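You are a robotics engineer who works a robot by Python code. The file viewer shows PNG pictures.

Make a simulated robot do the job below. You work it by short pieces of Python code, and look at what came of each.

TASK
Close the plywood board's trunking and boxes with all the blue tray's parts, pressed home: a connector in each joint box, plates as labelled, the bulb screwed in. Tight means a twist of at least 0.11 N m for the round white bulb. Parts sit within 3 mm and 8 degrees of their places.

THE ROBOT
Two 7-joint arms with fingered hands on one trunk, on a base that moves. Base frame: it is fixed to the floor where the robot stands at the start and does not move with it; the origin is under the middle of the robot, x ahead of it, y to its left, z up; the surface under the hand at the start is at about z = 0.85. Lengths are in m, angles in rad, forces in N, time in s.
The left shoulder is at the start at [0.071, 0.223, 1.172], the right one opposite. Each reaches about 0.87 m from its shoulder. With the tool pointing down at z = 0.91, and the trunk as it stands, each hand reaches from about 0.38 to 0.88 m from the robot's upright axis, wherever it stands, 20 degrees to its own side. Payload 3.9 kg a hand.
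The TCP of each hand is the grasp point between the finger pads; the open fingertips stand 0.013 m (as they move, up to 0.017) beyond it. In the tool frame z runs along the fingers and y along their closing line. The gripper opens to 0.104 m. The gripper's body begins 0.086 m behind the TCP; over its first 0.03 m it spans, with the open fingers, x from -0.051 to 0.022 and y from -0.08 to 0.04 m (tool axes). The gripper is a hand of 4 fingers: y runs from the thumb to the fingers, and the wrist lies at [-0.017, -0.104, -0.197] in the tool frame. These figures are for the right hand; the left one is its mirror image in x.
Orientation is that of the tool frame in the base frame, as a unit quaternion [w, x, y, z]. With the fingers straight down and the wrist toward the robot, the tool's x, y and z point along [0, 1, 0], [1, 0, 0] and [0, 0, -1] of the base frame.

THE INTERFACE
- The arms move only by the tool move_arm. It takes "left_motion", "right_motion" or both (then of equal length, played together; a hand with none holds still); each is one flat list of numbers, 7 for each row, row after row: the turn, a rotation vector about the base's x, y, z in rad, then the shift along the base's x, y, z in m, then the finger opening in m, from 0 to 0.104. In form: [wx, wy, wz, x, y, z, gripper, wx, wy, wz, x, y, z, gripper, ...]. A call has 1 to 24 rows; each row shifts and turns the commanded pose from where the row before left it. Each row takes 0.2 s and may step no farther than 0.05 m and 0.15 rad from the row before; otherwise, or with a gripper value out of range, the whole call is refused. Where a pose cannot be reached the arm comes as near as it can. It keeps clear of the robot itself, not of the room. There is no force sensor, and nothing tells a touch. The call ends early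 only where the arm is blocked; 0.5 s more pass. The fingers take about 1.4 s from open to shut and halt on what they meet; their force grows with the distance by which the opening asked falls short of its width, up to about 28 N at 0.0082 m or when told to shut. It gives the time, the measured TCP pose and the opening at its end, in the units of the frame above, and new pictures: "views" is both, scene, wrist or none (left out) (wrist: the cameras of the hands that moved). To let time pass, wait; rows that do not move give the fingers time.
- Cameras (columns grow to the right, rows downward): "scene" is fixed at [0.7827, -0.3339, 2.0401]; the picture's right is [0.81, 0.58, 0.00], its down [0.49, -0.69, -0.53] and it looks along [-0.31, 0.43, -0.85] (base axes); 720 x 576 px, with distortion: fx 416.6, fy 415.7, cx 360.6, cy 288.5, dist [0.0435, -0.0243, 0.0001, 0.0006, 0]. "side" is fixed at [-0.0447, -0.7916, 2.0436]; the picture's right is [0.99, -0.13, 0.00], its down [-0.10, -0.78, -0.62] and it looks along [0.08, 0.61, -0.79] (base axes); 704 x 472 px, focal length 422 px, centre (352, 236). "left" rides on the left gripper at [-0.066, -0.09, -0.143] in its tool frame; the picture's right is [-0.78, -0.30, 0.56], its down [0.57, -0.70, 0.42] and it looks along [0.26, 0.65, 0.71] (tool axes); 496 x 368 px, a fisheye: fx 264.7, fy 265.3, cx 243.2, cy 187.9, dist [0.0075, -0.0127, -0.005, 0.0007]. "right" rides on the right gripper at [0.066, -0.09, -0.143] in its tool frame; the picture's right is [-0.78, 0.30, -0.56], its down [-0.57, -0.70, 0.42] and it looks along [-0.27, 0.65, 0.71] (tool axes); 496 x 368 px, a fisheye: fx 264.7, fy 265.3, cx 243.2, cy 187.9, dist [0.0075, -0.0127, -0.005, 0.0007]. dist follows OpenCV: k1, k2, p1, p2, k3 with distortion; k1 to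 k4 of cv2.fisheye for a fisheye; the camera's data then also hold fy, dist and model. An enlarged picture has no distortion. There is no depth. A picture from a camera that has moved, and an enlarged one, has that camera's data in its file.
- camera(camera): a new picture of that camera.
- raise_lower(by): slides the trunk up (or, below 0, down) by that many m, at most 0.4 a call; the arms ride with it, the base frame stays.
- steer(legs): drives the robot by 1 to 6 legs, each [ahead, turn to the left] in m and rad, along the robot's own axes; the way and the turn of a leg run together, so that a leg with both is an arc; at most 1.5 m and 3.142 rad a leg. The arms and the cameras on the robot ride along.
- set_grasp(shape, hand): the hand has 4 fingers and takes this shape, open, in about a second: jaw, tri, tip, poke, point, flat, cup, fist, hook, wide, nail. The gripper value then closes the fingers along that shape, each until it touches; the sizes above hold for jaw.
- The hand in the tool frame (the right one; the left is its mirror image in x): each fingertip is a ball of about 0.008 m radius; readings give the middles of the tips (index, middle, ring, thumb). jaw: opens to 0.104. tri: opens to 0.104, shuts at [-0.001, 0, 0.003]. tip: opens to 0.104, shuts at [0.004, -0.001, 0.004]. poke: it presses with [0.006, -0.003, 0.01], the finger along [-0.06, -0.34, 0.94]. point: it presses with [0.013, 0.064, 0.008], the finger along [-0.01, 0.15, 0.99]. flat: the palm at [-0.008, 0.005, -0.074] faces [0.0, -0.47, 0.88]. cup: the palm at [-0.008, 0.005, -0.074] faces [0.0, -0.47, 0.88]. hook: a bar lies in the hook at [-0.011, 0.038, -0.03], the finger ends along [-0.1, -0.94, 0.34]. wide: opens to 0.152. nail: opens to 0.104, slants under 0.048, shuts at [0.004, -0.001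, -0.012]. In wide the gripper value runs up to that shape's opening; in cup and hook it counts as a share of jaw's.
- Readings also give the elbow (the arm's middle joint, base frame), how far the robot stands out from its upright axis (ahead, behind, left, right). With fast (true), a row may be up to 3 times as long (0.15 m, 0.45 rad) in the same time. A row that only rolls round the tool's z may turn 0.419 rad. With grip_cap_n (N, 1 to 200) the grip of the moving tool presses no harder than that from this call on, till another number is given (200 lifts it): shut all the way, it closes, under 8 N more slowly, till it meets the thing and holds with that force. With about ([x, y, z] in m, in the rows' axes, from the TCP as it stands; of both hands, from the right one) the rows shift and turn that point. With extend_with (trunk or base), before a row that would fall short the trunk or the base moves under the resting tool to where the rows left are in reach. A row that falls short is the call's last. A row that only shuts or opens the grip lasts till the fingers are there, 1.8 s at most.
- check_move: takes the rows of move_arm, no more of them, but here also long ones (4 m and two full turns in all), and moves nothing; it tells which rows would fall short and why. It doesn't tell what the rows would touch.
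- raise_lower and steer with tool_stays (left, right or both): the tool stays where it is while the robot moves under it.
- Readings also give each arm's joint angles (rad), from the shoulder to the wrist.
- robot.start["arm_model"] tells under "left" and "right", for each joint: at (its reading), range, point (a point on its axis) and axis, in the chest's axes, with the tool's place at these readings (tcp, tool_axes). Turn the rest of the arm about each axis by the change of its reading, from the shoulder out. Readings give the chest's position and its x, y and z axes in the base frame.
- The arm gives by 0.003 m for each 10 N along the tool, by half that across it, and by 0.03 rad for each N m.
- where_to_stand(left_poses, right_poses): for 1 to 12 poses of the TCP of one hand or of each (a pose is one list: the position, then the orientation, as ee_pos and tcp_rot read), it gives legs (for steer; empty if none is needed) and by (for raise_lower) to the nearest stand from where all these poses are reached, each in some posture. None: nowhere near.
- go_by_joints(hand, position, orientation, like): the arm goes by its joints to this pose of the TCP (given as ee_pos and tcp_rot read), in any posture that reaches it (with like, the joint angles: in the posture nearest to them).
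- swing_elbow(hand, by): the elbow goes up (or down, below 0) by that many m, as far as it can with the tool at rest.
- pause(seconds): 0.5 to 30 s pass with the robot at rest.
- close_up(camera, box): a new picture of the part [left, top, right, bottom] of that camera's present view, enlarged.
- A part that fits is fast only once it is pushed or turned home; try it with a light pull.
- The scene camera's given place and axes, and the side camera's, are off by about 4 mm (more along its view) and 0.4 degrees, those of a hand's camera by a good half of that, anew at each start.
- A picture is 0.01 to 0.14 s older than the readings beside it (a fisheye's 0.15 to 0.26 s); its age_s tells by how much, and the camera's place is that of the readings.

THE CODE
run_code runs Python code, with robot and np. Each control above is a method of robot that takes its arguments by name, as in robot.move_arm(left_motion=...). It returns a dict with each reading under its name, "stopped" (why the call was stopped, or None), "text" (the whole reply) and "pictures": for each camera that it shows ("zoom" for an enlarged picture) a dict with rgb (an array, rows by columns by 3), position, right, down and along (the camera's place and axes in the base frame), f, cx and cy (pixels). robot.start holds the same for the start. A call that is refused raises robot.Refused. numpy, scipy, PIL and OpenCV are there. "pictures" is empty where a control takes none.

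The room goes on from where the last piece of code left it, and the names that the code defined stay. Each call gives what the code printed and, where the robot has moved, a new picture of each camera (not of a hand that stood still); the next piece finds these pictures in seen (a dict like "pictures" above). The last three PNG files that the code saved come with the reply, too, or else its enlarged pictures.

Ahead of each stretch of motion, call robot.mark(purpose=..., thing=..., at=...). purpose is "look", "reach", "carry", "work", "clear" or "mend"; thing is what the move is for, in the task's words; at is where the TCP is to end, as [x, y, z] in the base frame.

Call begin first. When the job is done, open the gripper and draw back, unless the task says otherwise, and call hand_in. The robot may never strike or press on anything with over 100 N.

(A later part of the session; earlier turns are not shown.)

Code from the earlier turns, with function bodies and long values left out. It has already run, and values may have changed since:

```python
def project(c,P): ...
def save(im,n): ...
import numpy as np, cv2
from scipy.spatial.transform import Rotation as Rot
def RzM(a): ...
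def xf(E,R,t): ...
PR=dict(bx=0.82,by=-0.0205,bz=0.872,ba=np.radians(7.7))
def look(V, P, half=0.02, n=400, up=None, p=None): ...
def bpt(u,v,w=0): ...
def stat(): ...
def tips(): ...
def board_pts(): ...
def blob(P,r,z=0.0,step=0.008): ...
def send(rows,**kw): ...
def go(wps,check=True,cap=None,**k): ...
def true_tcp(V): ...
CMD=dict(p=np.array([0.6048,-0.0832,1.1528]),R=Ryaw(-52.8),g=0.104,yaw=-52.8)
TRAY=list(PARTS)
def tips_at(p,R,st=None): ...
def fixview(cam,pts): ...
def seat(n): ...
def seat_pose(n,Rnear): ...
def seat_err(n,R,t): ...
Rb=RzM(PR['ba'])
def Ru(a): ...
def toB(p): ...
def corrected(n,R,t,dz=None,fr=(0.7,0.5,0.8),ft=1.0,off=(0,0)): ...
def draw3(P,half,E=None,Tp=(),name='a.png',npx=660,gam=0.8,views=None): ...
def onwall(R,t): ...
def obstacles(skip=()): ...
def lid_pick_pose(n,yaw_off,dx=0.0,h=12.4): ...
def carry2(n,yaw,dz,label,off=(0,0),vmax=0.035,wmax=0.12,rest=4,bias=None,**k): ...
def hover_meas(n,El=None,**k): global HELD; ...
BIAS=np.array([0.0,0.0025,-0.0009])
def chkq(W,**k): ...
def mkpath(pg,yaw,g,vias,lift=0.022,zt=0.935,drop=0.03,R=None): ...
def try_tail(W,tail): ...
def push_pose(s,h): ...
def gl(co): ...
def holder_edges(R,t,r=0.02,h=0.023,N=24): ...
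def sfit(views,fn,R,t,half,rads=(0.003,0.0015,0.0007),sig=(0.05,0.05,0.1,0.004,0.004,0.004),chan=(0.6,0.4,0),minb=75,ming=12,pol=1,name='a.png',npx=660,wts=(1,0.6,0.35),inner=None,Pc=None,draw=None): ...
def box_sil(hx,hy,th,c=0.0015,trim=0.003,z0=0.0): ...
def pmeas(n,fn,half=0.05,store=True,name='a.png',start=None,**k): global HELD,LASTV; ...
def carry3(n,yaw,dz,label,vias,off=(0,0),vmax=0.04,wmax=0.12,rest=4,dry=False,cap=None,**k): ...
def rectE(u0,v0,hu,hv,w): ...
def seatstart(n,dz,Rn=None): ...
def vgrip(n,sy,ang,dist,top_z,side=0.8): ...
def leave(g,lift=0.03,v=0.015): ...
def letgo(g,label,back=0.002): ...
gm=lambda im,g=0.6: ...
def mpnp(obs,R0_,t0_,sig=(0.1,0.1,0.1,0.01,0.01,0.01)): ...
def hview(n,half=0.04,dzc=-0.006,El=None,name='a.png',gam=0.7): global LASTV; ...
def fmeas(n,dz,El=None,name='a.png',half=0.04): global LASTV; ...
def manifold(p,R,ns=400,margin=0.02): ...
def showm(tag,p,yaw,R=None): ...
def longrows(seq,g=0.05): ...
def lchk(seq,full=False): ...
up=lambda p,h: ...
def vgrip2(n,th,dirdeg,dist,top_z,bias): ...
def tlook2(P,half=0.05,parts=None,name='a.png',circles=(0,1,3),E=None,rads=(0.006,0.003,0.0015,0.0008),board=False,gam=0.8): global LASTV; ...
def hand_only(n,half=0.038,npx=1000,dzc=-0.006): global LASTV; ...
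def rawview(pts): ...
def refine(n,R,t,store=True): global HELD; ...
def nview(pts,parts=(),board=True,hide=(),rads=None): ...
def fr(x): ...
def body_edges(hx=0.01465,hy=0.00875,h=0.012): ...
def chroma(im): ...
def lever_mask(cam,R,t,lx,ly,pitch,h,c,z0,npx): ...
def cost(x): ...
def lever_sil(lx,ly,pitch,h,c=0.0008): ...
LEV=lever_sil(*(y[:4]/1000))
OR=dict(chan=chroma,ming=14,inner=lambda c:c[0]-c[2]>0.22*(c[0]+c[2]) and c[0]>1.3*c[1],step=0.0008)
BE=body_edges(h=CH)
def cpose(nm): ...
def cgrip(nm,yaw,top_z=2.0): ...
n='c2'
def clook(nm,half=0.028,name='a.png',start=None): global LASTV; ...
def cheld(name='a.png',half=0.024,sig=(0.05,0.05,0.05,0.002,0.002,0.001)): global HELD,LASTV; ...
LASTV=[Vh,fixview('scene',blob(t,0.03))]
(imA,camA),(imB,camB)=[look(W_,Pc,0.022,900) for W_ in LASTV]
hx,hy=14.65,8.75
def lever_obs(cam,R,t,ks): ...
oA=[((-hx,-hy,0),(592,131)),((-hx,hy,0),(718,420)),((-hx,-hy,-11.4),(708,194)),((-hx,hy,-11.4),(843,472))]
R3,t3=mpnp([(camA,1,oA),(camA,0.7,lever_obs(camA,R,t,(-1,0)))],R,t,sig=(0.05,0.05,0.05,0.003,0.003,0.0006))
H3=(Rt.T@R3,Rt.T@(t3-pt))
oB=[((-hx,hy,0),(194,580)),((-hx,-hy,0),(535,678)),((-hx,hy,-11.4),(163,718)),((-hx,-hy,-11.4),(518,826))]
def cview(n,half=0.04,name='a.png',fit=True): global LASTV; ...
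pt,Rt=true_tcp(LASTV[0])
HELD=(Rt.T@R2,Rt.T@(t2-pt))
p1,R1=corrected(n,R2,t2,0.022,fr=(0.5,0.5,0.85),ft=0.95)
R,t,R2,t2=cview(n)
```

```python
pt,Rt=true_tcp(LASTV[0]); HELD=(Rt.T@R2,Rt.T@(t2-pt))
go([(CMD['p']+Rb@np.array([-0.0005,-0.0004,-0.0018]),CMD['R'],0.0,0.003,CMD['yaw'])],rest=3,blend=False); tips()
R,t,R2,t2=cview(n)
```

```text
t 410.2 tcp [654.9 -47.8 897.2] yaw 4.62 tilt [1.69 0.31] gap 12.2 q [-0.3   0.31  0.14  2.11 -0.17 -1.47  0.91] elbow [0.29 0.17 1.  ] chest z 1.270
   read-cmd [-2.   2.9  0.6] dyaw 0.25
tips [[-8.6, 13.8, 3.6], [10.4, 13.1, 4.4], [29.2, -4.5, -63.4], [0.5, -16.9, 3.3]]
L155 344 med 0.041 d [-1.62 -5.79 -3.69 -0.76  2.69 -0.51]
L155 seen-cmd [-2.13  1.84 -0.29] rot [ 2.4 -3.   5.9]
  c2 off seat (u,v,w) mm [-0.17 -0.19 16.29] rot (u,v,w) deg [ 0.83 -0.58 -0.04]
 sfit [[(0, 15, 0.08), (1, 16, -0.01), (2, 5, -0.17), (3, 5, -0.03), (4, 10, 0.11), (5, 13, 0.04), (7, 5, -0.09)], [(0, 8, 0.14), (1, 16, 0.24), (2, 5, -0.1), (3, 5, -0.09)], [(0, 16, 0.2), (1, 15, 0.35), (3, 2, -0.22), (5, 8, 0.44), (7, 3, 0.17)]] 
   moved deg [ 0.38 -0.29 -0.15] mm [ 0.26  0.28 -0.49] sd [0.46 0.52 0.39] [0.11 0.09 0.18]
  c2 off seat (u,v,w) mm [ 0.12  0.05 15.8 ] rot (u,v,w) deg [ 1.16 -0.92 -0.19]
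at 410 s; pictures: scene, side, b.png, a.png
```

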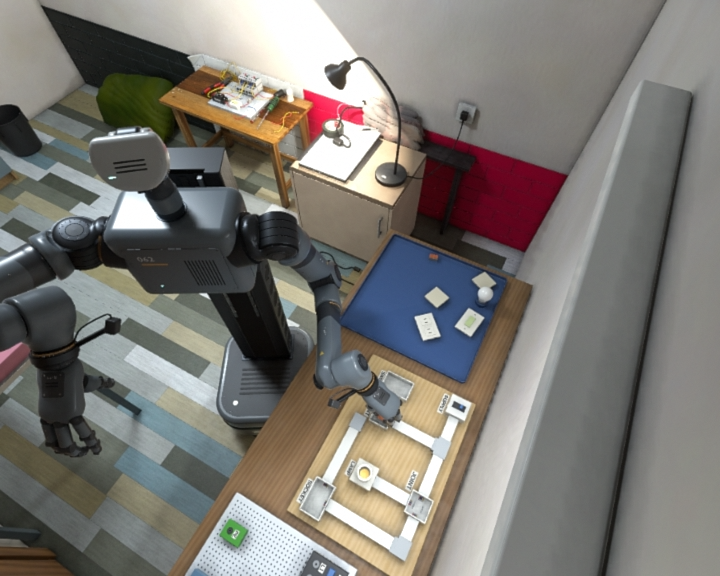

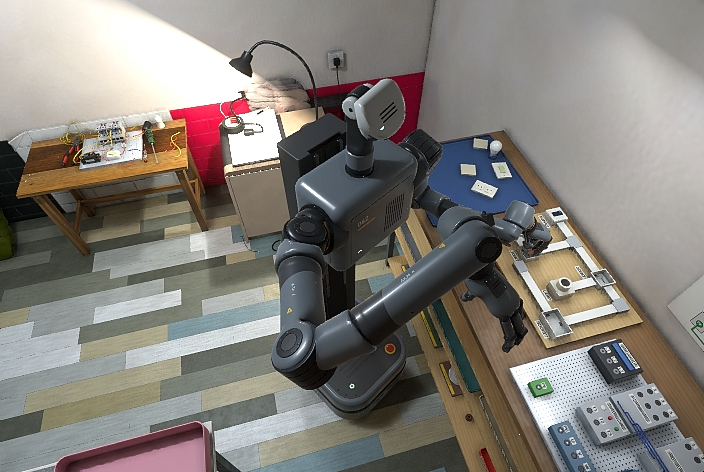

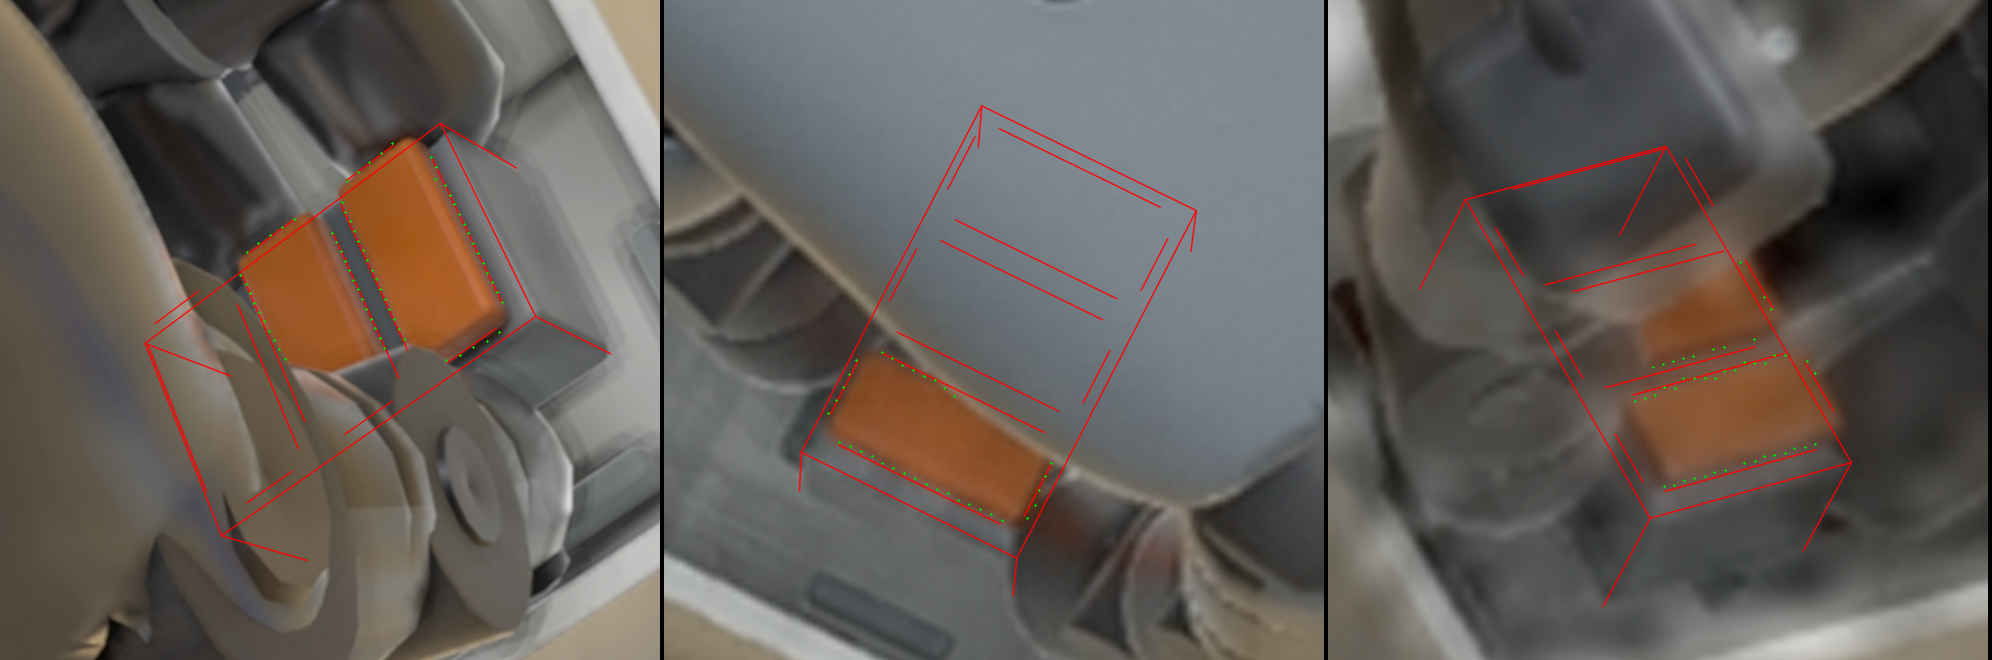

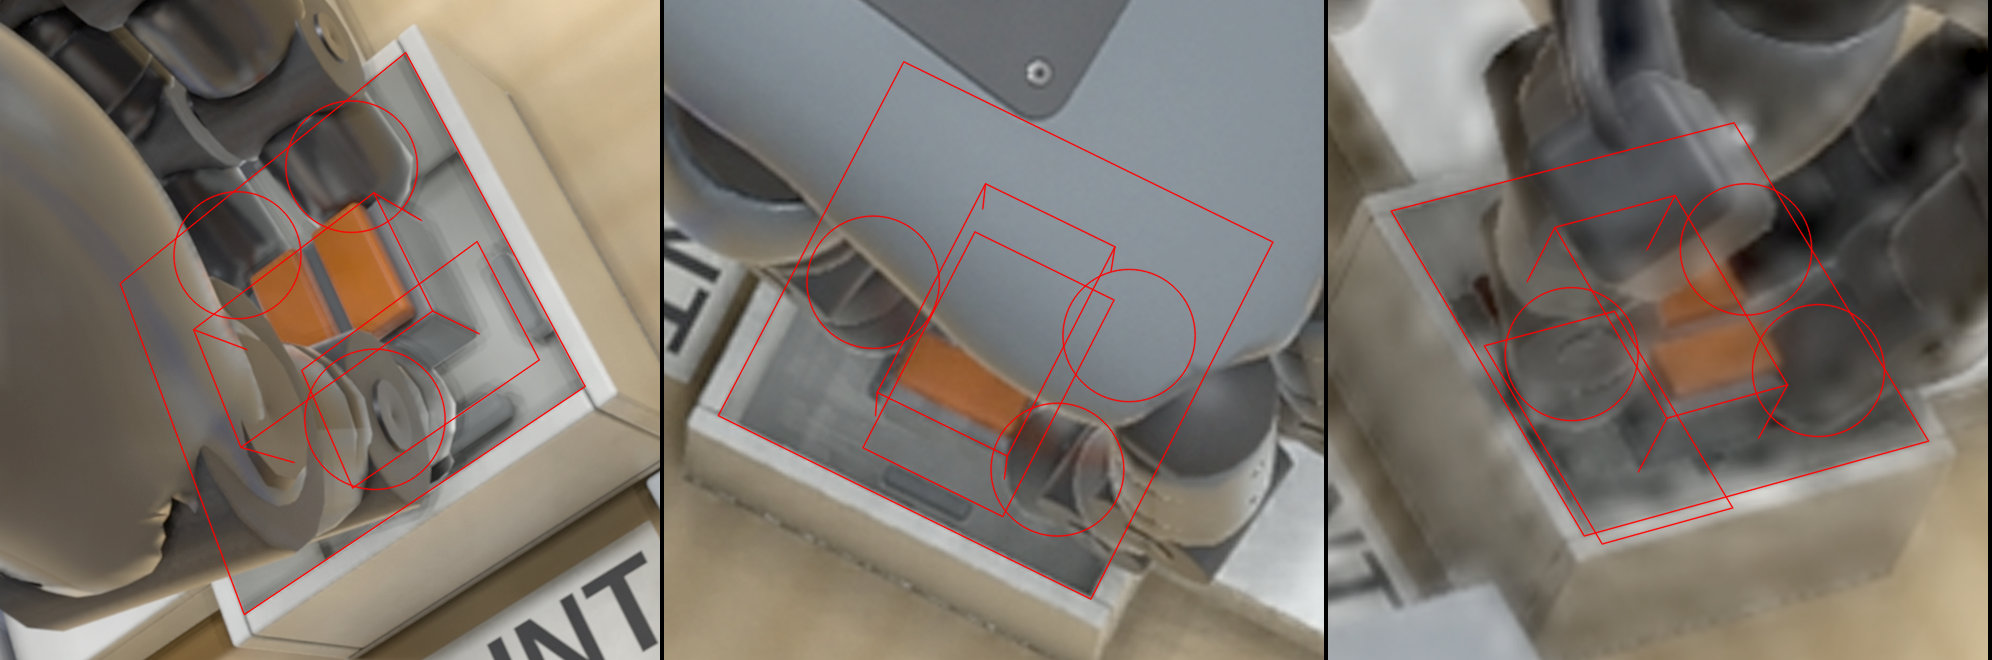

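```python
robot.mark(purpose='carry',thing='connector, let into its pocket',at=[float(x) for x in CMD['p']])
send([[0,0,0,0,0,0,g_] for g_ in (0.0095,0.0126,0.0157,0.0188,0.0219,0.0219,0.0219,0.0219)]); stat(); tips()
def clie(n,dz=0.0,name='a.png',start=None,wts=(1,0.7,0.35),rads=(0.002,0.0012,0.0006)):
    global LASTV
    Rs,ts=seat_pose(n,RzM(np.radians(97.7))); ts=ts+np.array([0,0,dz-0.0006]); pe=blob(ts,0.036)
    V=nview(np.concatenate([pe,board_pts()]),hide=(n,)); LASTV=[V,fixview('scene',pe),fixview('side',pe)]
    R,t=sfit(LASTV,LEV,*(start or (Rs,ts)),0.03,rads=rads,sig=(0.08,0.08,0.1,0.002,0.002,0.002),name=name,draw=BE,wts=wts,**OR); seat_err(n,R,t)
    return R,t
R,t=clie(n,0.001)
```

```text
t 412.7 tcp [654.6 -48.3 897.8] yaw 4.62 tilt [1.86 0.16] gap 19.6 q [-0.3   0.31  0.14  2.11 -0.17 -1.47  0.91] elbow [0.29 0.17 1.  ] chest z 1.270
tips [[-7.5, 16.6, 4.5], [10.7, 15.2, 3.8], [30.7, -7.3, -54.5], [0.3, -18.6, 3.2]]
L156 341 med 0.042 d [-1.23 -6.52 -3.84 -1.24  2.18 -0.74]
L156 seen-cmd [-1.77  1.87  0.35] rot [ 2.8 -3.8  6.1]
 sfit [[(0, 13, 0.14), (1, 16, -0.02), (2, 5, 0.0), (3, 5, -0.01), (4, 3, 0.16), (5, 7, 0.0), (7, 5, -0.04), (9, 1, 0.02), (11, 3, 0.07)], [(0, 16, 0.32), (1, 16, 0.17), (2, 5, 0.02), (3, 5, 0.1), (5, 10, 0.14), (6, 2, -0.01)], [(0, 6, 0.21), (1, 14, 0.27), (2, 1, 0.37), (3, 1, -0.08), (4, 3, 0.46), (5, 6, 0.34), (7, 5, -0.23), (11, 2, -0.17)]] 
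   moved deg [-8.4   0.63  1.05] mm [-0.56 -0.4   1.49] sd [0.59 0.9  0.37] [0.09 0.08 0.18]
  c2 off seat (u,v,w) mm [-0.6  -0.32  1.89] rot (u,v,w) deg [-8.24  1.75  1.05]
at 413 s; pictures: scene, left, side, a.png
```

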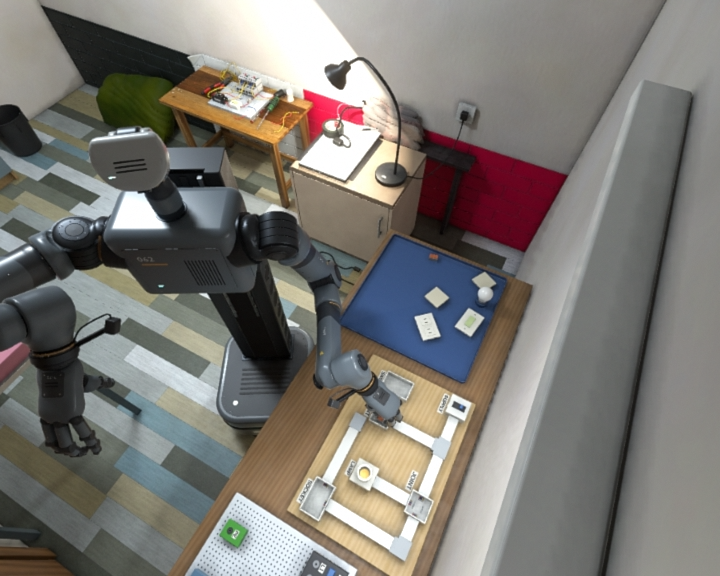

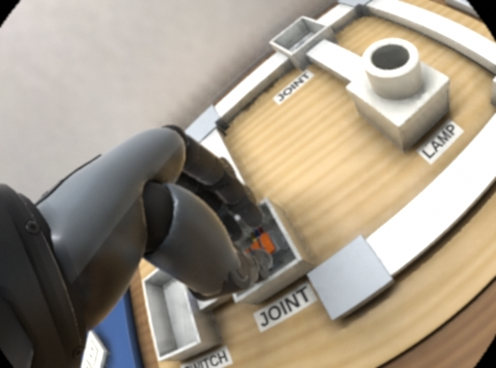

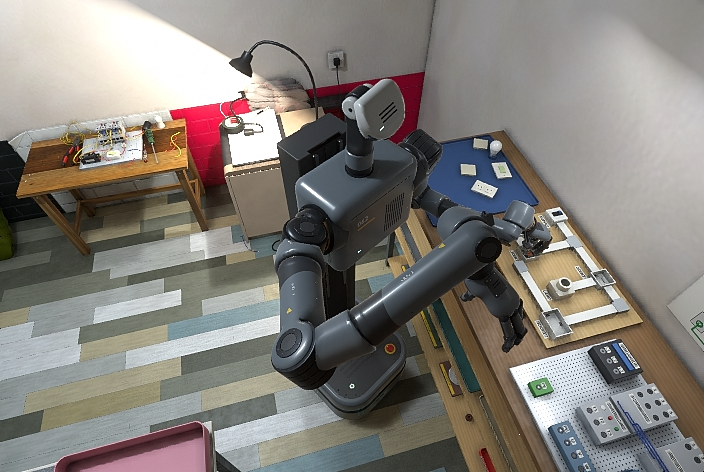

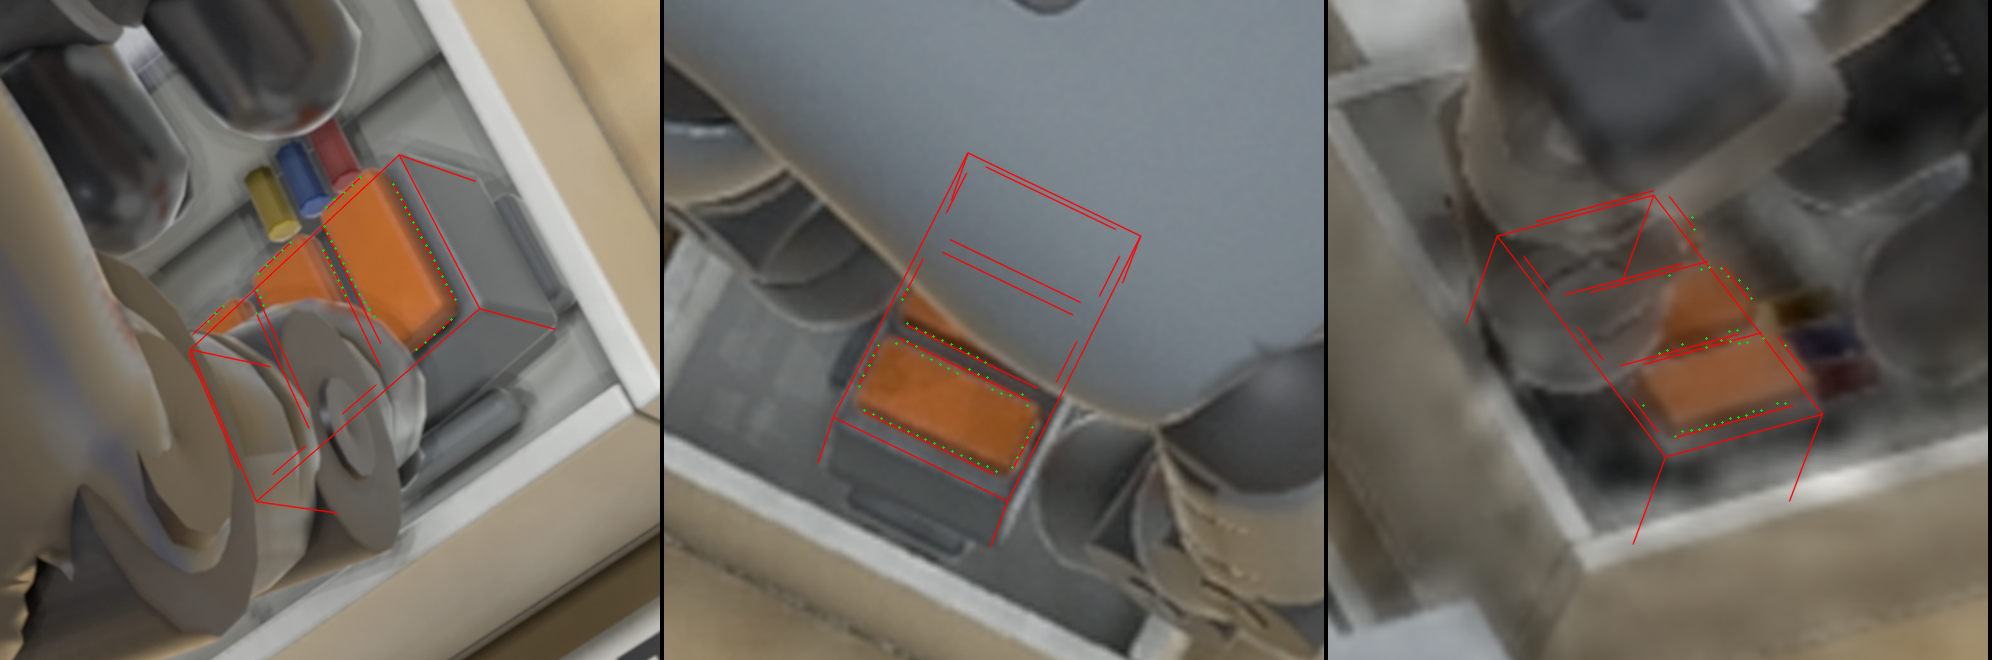

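```python
robot.mark(purpose='work',thing='connector, eased into its pocket',at=[float(x) for x in CMD['p']+Rb@np.array([-0.001,0.0025,-0.003])])
s_=Rb@np.array([-0.001,0,0.0015])
send([[0,0,0,s_[0],s_[1],s_[2],0.010],[0,0,0,0,0,0,0.0],[0,0,0,0,0,0,0.0],[0,0,0,0,0,0,0.0]],grip_cap_n=20); stat(); tips()
V=nview(np.concatenate([blob(t,0.036),board_pts()]),hide=(n,)); pt,Rt=true_tcp(V); Tp=np.array(tips_at(pt,Rt))
print(np.round((np.array([toB(q) for q in Tp])-np.array([PR['uJ'],0,0]))*1000,1))
```

```text
t 414.4 tcp [654.6 -48.3 898. ] yaw 4.62 tilt [1.69 0.31] gap 0.0 q [-0.3   0.31  0.14  2.11 -0.17 -1.47  0.9 ] elbow [0.29 0.17 1.  ] chest z 1.270
tips [[-6.7, 5.3, 3.2], [11.5, 0.9, 2.0], [30.9, -6.8, -59.3], [-0.9, -3.9, 2.0]]
L157 361 med 0.038 d [-1.59 -6.16 -3.97 -0.72  2.53  0.04]
L157 seen-cmd [-1.68  1.9  -0.65] rot [ 2.5 -3.3  6.2]
[[  5.7 -10.9  30.3]
 [  2.2   7.5  32.1]
 [ -4.4  25.3  94. ]
 [ -3.2  -4.7  31.7]]
at 414 s; pictures: scene, left, side, 4821_zoom.png, 4822_zoom.png, 4823_zoom.png
```

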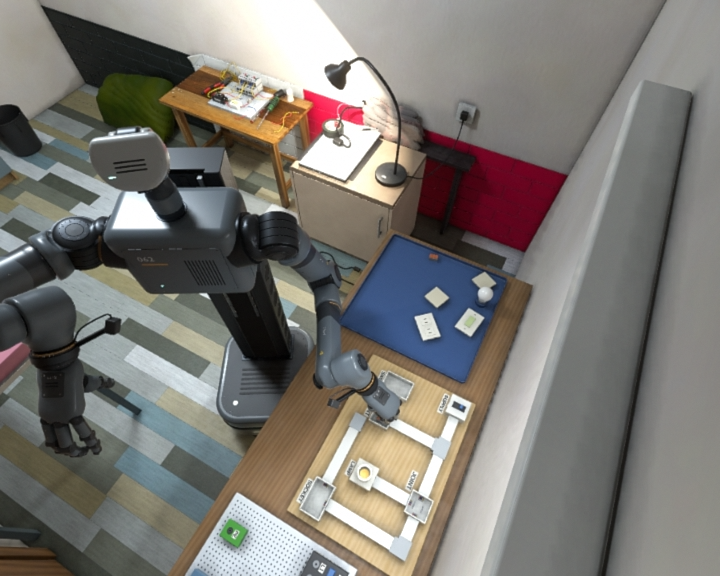

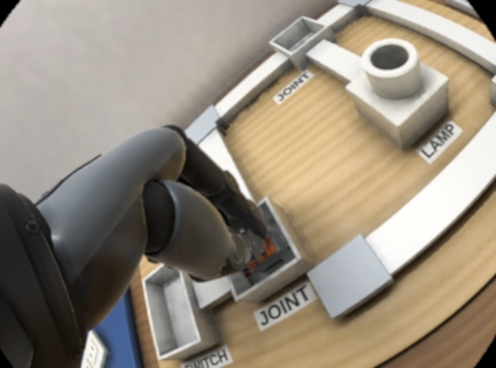

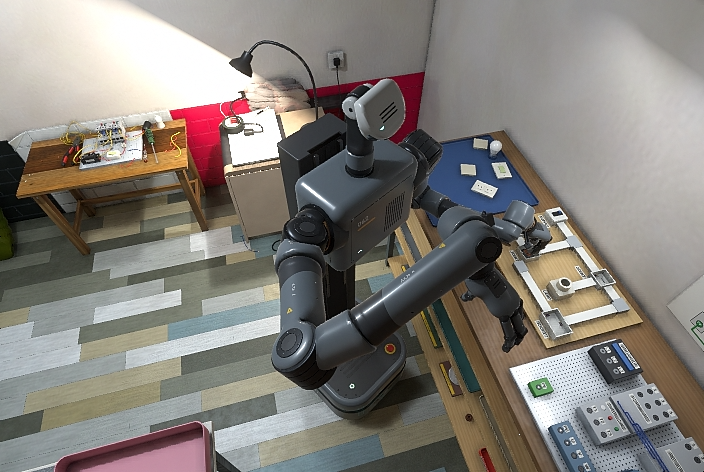

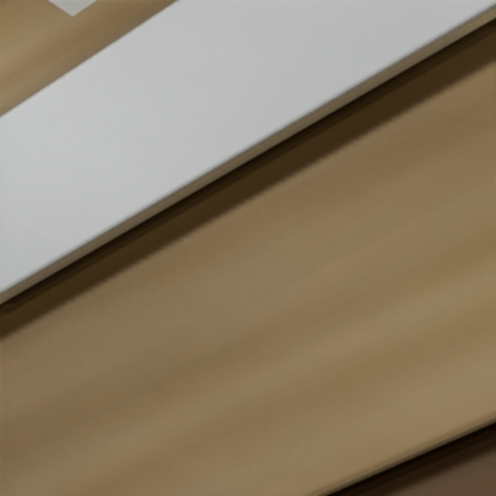

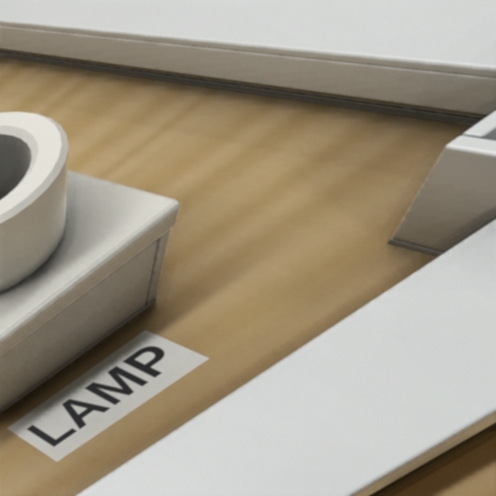

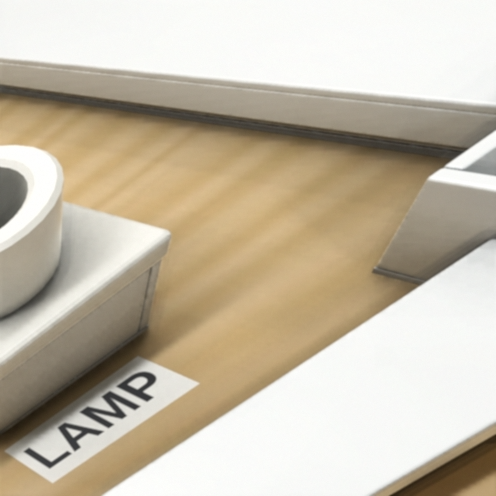

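```python
def brow(du,dv,dw,g=0.0):
    s=Rb@np.array([du,dv,dw])/1000; return [0,0,0,float(s[0]),float(s[1]),float(s[2]),g]
send([brow(-1,-0.3,-1.8),brow(0,0,-1.5),brow(0,0,0),brow(0,1.3,-0.3),brow(0,1.4,-0.5)]+[brow(0,0,0)]*3); stat(); tips()
R,t=clie(n,0.001)
```

```text
t 416.2 tcp [655.5 -47.2 895. ] yaw 4.62 tilt [1.46 0.06] gap 0.0 q [-0.31  0.31  0.14  2.11 -0.18 -1.46  0.91] elbow [0.29 0.17 1.  ] chest z 1.270
tips [[-6.7, 5.3, 3.2], [11.5, 0.9, 2.0], [29.9, -3.5, -64.4], [-0.9, -3.9, 2.0]]
L158 354 med 0.042 d [ 3.35 -6.12 -7.05 -1.29 -0.31 -1.25]
L158 seen-cmd [-0.22  0.41  1.74] rot [-0.6 -8.2  5.5]
 sfit [[(0, 5, 0.23), (1, 14, -0.0), (2, 5, -0.02), (4, 1, 0.16), (5, 5, -0.03), (6, 5, 0.01), (8, 4, 0.05), (9, 4, 0.06), (10, 5, -0.04)], [(1, 7, 0.13), (2, 4, -0.02)], [(0, 8, 0.35), (1, 12, 0.36), (5, 2, 0.45), (6, 1, 0.21), (8, 5, 0.35), (9, 3, 0.49), (10, 2, 0.44)]] 
   moved deg [-8.93 -0.71 -1.57] mm [-0.33  0.33  0.68] sd [0.58 1.31 0.46] [0.14 0.13 0.28]
  c2 off seat (u,v,w) mm [-0.28  0.37  1.08] rot (u,v,w) deg [-8.94  0.49 -1.57]
at 416 s; pictures: scene, side, a.png
```

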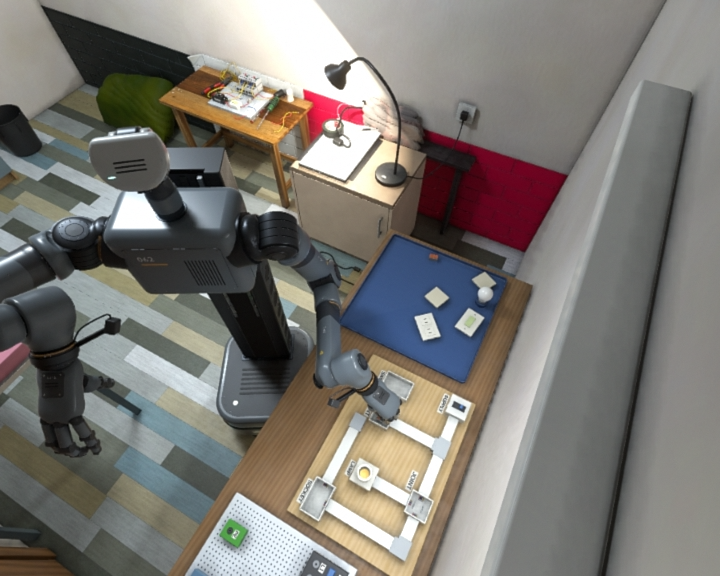

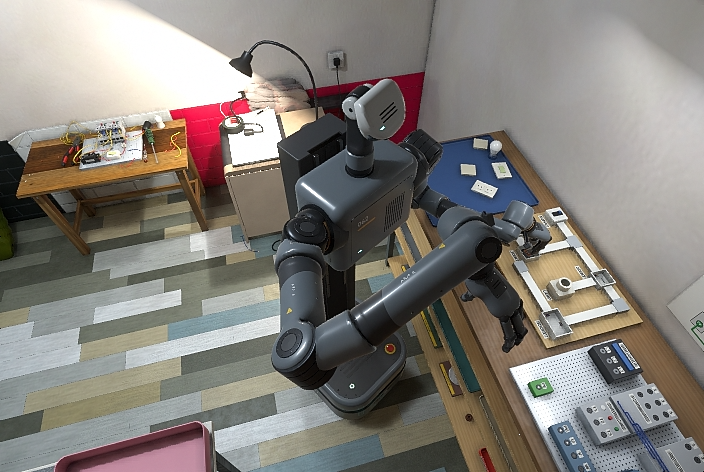

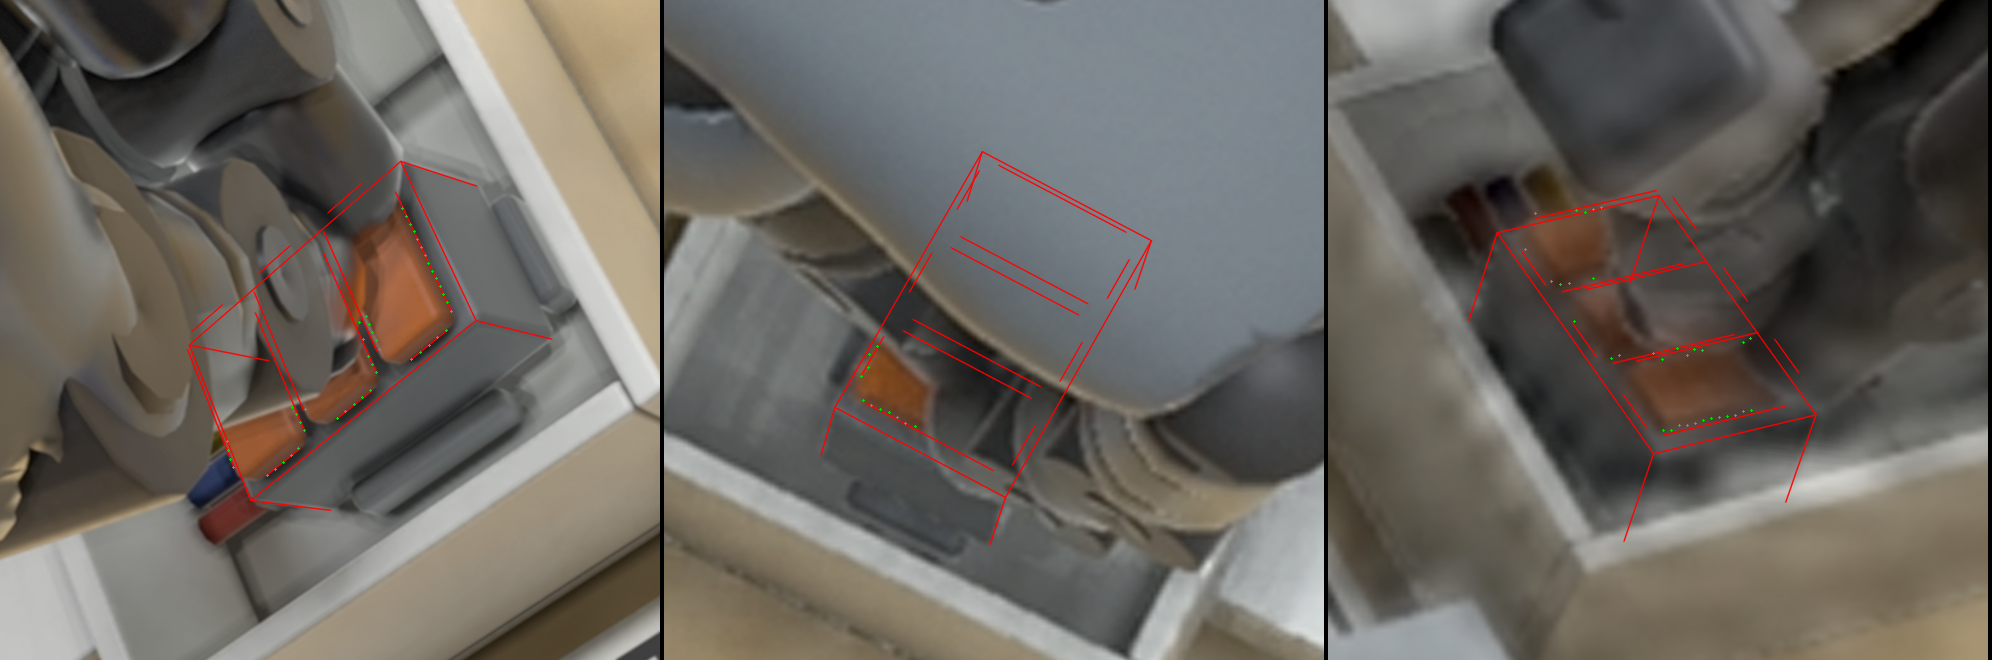

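```python
send([brow(-0.3,1.1,0.6),brow(-0.2,1.1,0)]+[brow(0,0,0)]*3); stat(); tips()
R,t=clie(n,0.001)
```

```text
t 417.3 tcp [653.8 -45.6 895.7] yaw 4.62 tilt [1.46 0.06] gap 0.0 q [-0.31  0.31  0.14  2.12 -0.17 -1.46  0.91] elbow [0.29 0.17 1.  ] chest z 1.270
tips [[-6.7, 5.3, 3.2], [10.9, 0.1, 2.1], [29.9, -3.5, -64.4], [-0.6, -2.6, 1.5]]
L159 356 med 0.043 d [ 3.28 -6.3  -7.75 -0.71 -0.49 -0.5 ]
L159 seen-cmd [0.24 0.12 0.95] rot [-0.9 -8.5  6.1]
 sfit [[(0, 10, 0.23), (1, 15, 0.03), (2, 5, -0.0), (4, 1, 0.18), (5, 6, -0.01), (6, 5, 0.02), (8, 5, 0.0), (9, 4, 0.05), (10, 5, -0.03)], [(1, 8, 0.14), (2, 5, -0.09)], [(0, 5, 0.48), (1, 11, 0.29), (2, 1, 0.54), (5, 2, 0.39), (6, 3, 0.38), (8, 4, 0.42), (10, 2, 0.29)]] 
   moved deg [-9.14 -0.76 -0.83] mm [-0.71  1.05  0.82] sd [0.56 1.3  0.47] [0.13 0.12 0.26]
  c2 off seat (u,v,w) mm [-0.56  1.13  1.22] rot (u,v,w) deg [-9.16  0.47 -0.83]
at 417 s; pictures: scene, side, a.png
```

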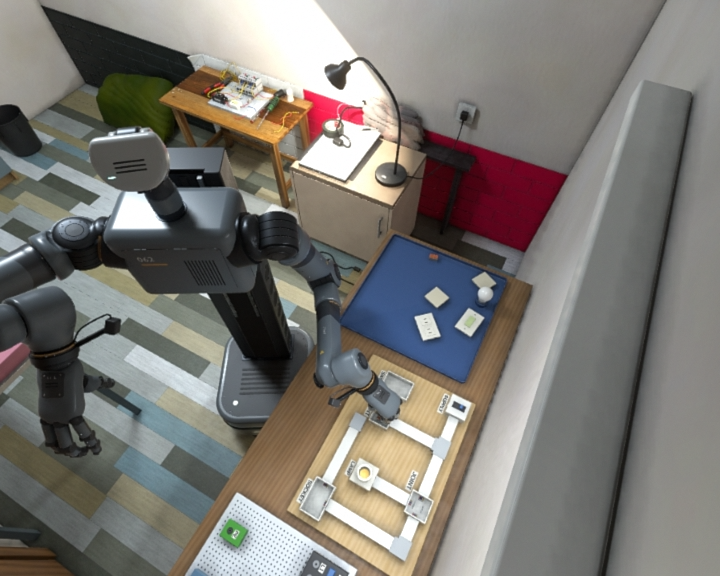

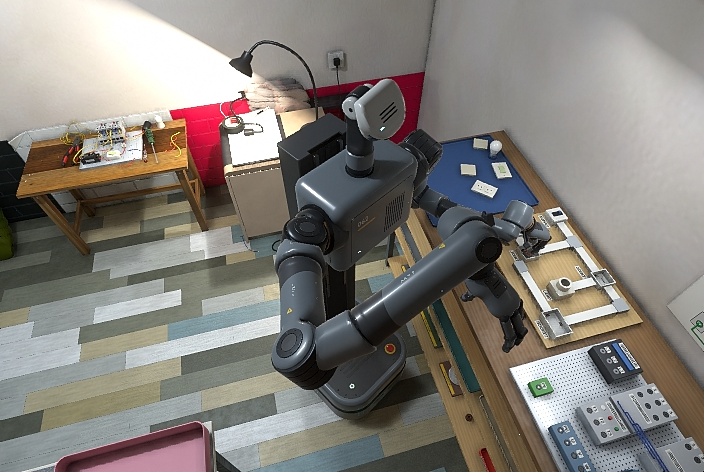

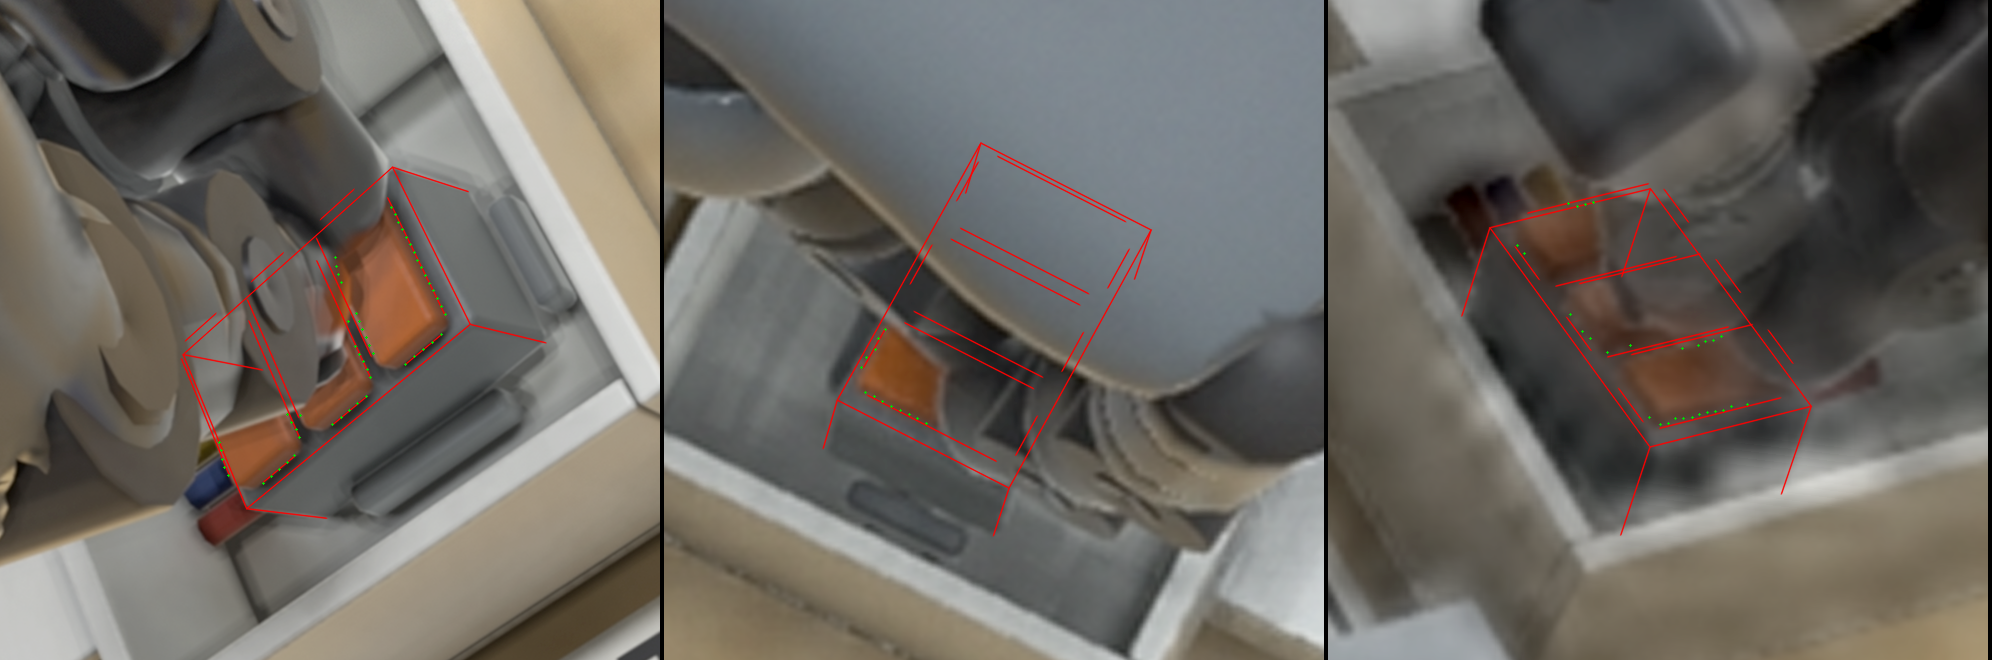

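```python
Pq=bpt(PR['uJ'],-0.003,0.008)
V=nview(np.concatenate([blob(Pq,0.028),board_pts()]),hide=(n,))
a=look(V,Pq,0.022,1000)[0]; b=look(fixview('scene',blob(Pq,0.03)),Pq,0.022,1000)[0]
def stretch(im,lo=1,hi=99):
    im=np.asarray(im,float); l,h=np.percentile(im,[lo,hi]); return (255*np.clip((im-l)/(h-l),0,1)**0.7).astype(np.uint8)
save(stretch(a,1,90),'a.png'); save(stretch(b,1,80),'b.png')
```

```text
L160 353 med 0.041 d [ 3.28 -6.22 -7.76 -0.72 -0.49 -0.49]
L160 seen-cmd [0.25 0.12 0.95] rot [-1.  -8.4  6.1]
at 417 s; pictures: a.png, b.png
```

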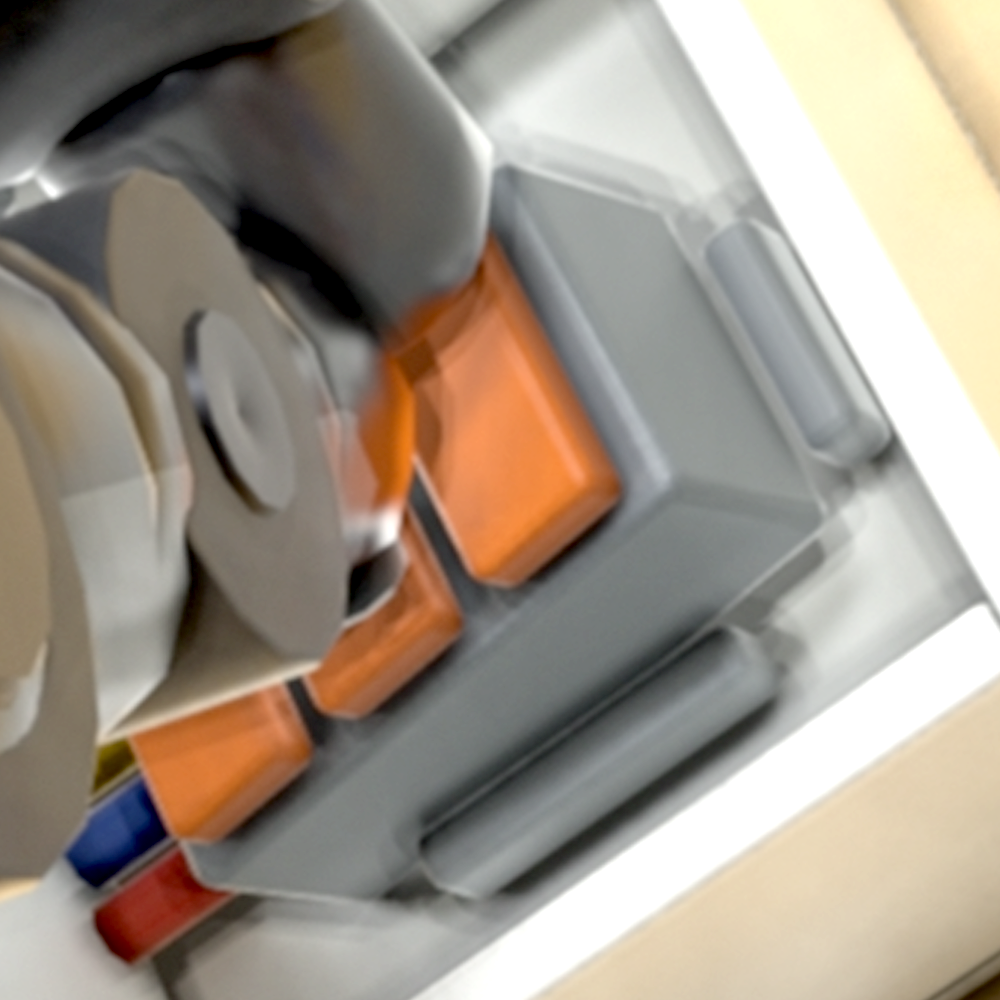

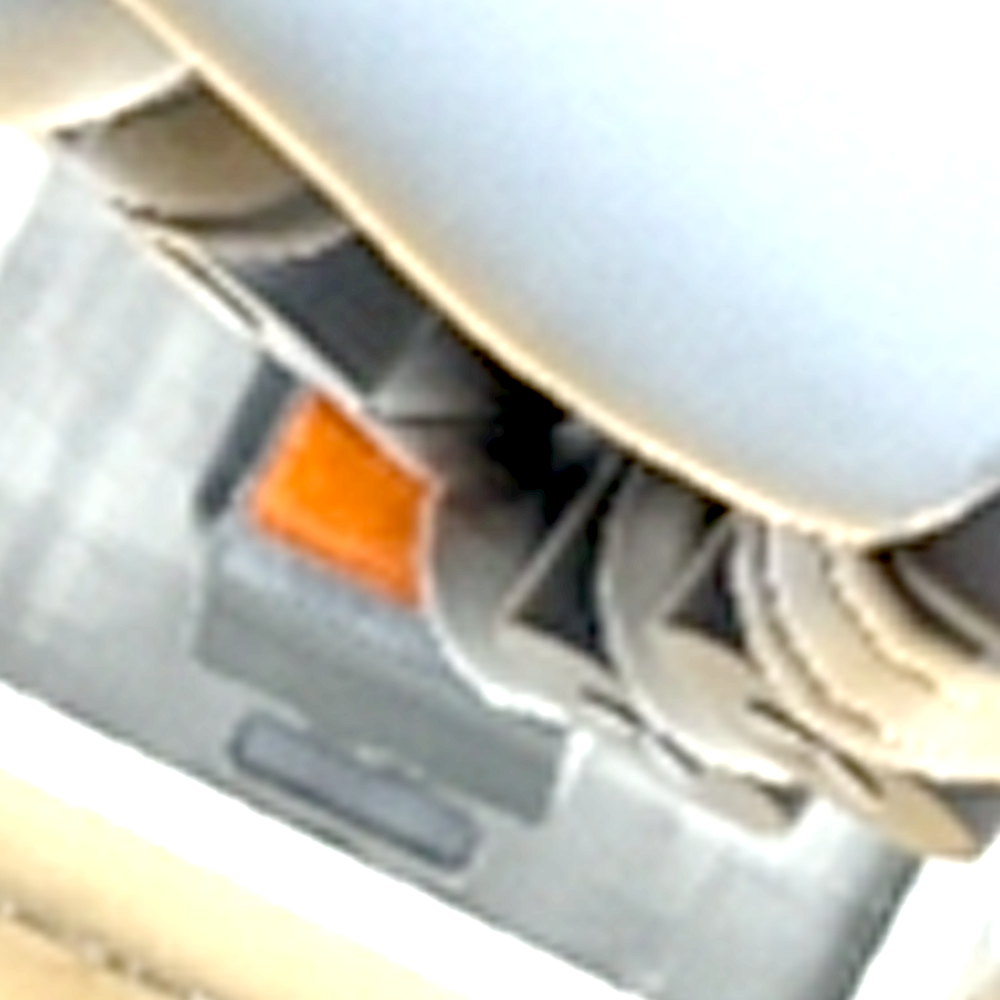

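```python
pt,Rt=true_tcp(V); Tp=np.array(tips_at(pt,Rt)); Tb=(np.array([toB(q) for q in Tp])-np.array([PR['uJ'],0,0]))*1000; print(np.round(Tb,1))
free=CMD['p']+np.array([-0.0018,0.0019,-0.0004]); idx_free=Tb[0]+Rb.T@(free-pt)*1000; print('index, unloaded',np.round(idx_free,1))
d=np.array([2.5,-5.0,0])-idx_free; print(d)
robot.mark(purpose='work',thing='connector, pressed home',at=[float(x) for x in CMD['p']+Rb@np.array([d[0],d[1],-3])/1000])
send([brow(0,-1.5,2.8),brow(d[0],d[1]+1.5,0.2),brow(0,0,0),brow(0,0,-3),brow(0,0,-2.5)]+[brow(0,0,0)]*3); stat(); tips()
R,t=clie(n,0.001)
```

```text
[[ 5.8 -8.3 28.5]
 [ 1.6  9.5 30.1]
 [-1.3 26.8 97.1]
 [-1.7 -1.9 30.3]]
index, unloaded [ 4.  -6.3 27.1]
[ -1.545    1.2975 -27.1294]
t 419.0 tcp [650.4 -42.7 894. ] yaw 4.62 tilt [1.78 0.07] gap 0.0 q [-0.32  0.3   0.14  2.12 -0.18 -1.45  0.9 ] elbow [0.29 0.17 1.  ] chest z 1.271
tips [[-6.7, 5.3, 3.2], [10.9, 0.1, 2.1], [29.9, -3.5, -64.4], [0.2, -3.1, 2.4]]
L161 346 med 0.042 d [ 0.6  -7.56 -5.78 -1.99  1.05 -0.66]
L161 seen-cmd [-0.7   1.88  1.18] rot [ 1.9 -6.4  6.8]
 sfit [[(0, 11, 0.04), (1, 16, -0.01), (2, 5, -0.03), (3, 2, 0.04), (5, 10, -0.18), (6, 5, 0.01), (10, 2, -0.01)], [(0, 3, -0.01), (1, 16, 0.18), (2, 5, -0.07), (3, 2, 0.02), (5, 1, 0.14)], [(0, 2, 0.48), (1, 16, 0.21), (2, 2, 0.33), (3, 3, 0.17), (5, 9, 0.28), (6, 1, 0.42), (9, 1, 0.14), (10, 4, 0.35)]] 
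   moved deg [0.91 0.2  0.88] mm [-0.63  0.05 -0.64] sd [1.   1.44 0.6 ] [0.17 0.09 0.25]
  c2 off seat (u,v,w) mm [-0.62  0.13 -0.24] rot (u,v,w) deg [0.93 0.08 0.88]
at 419 s; pictures: scene, side, a.png
```

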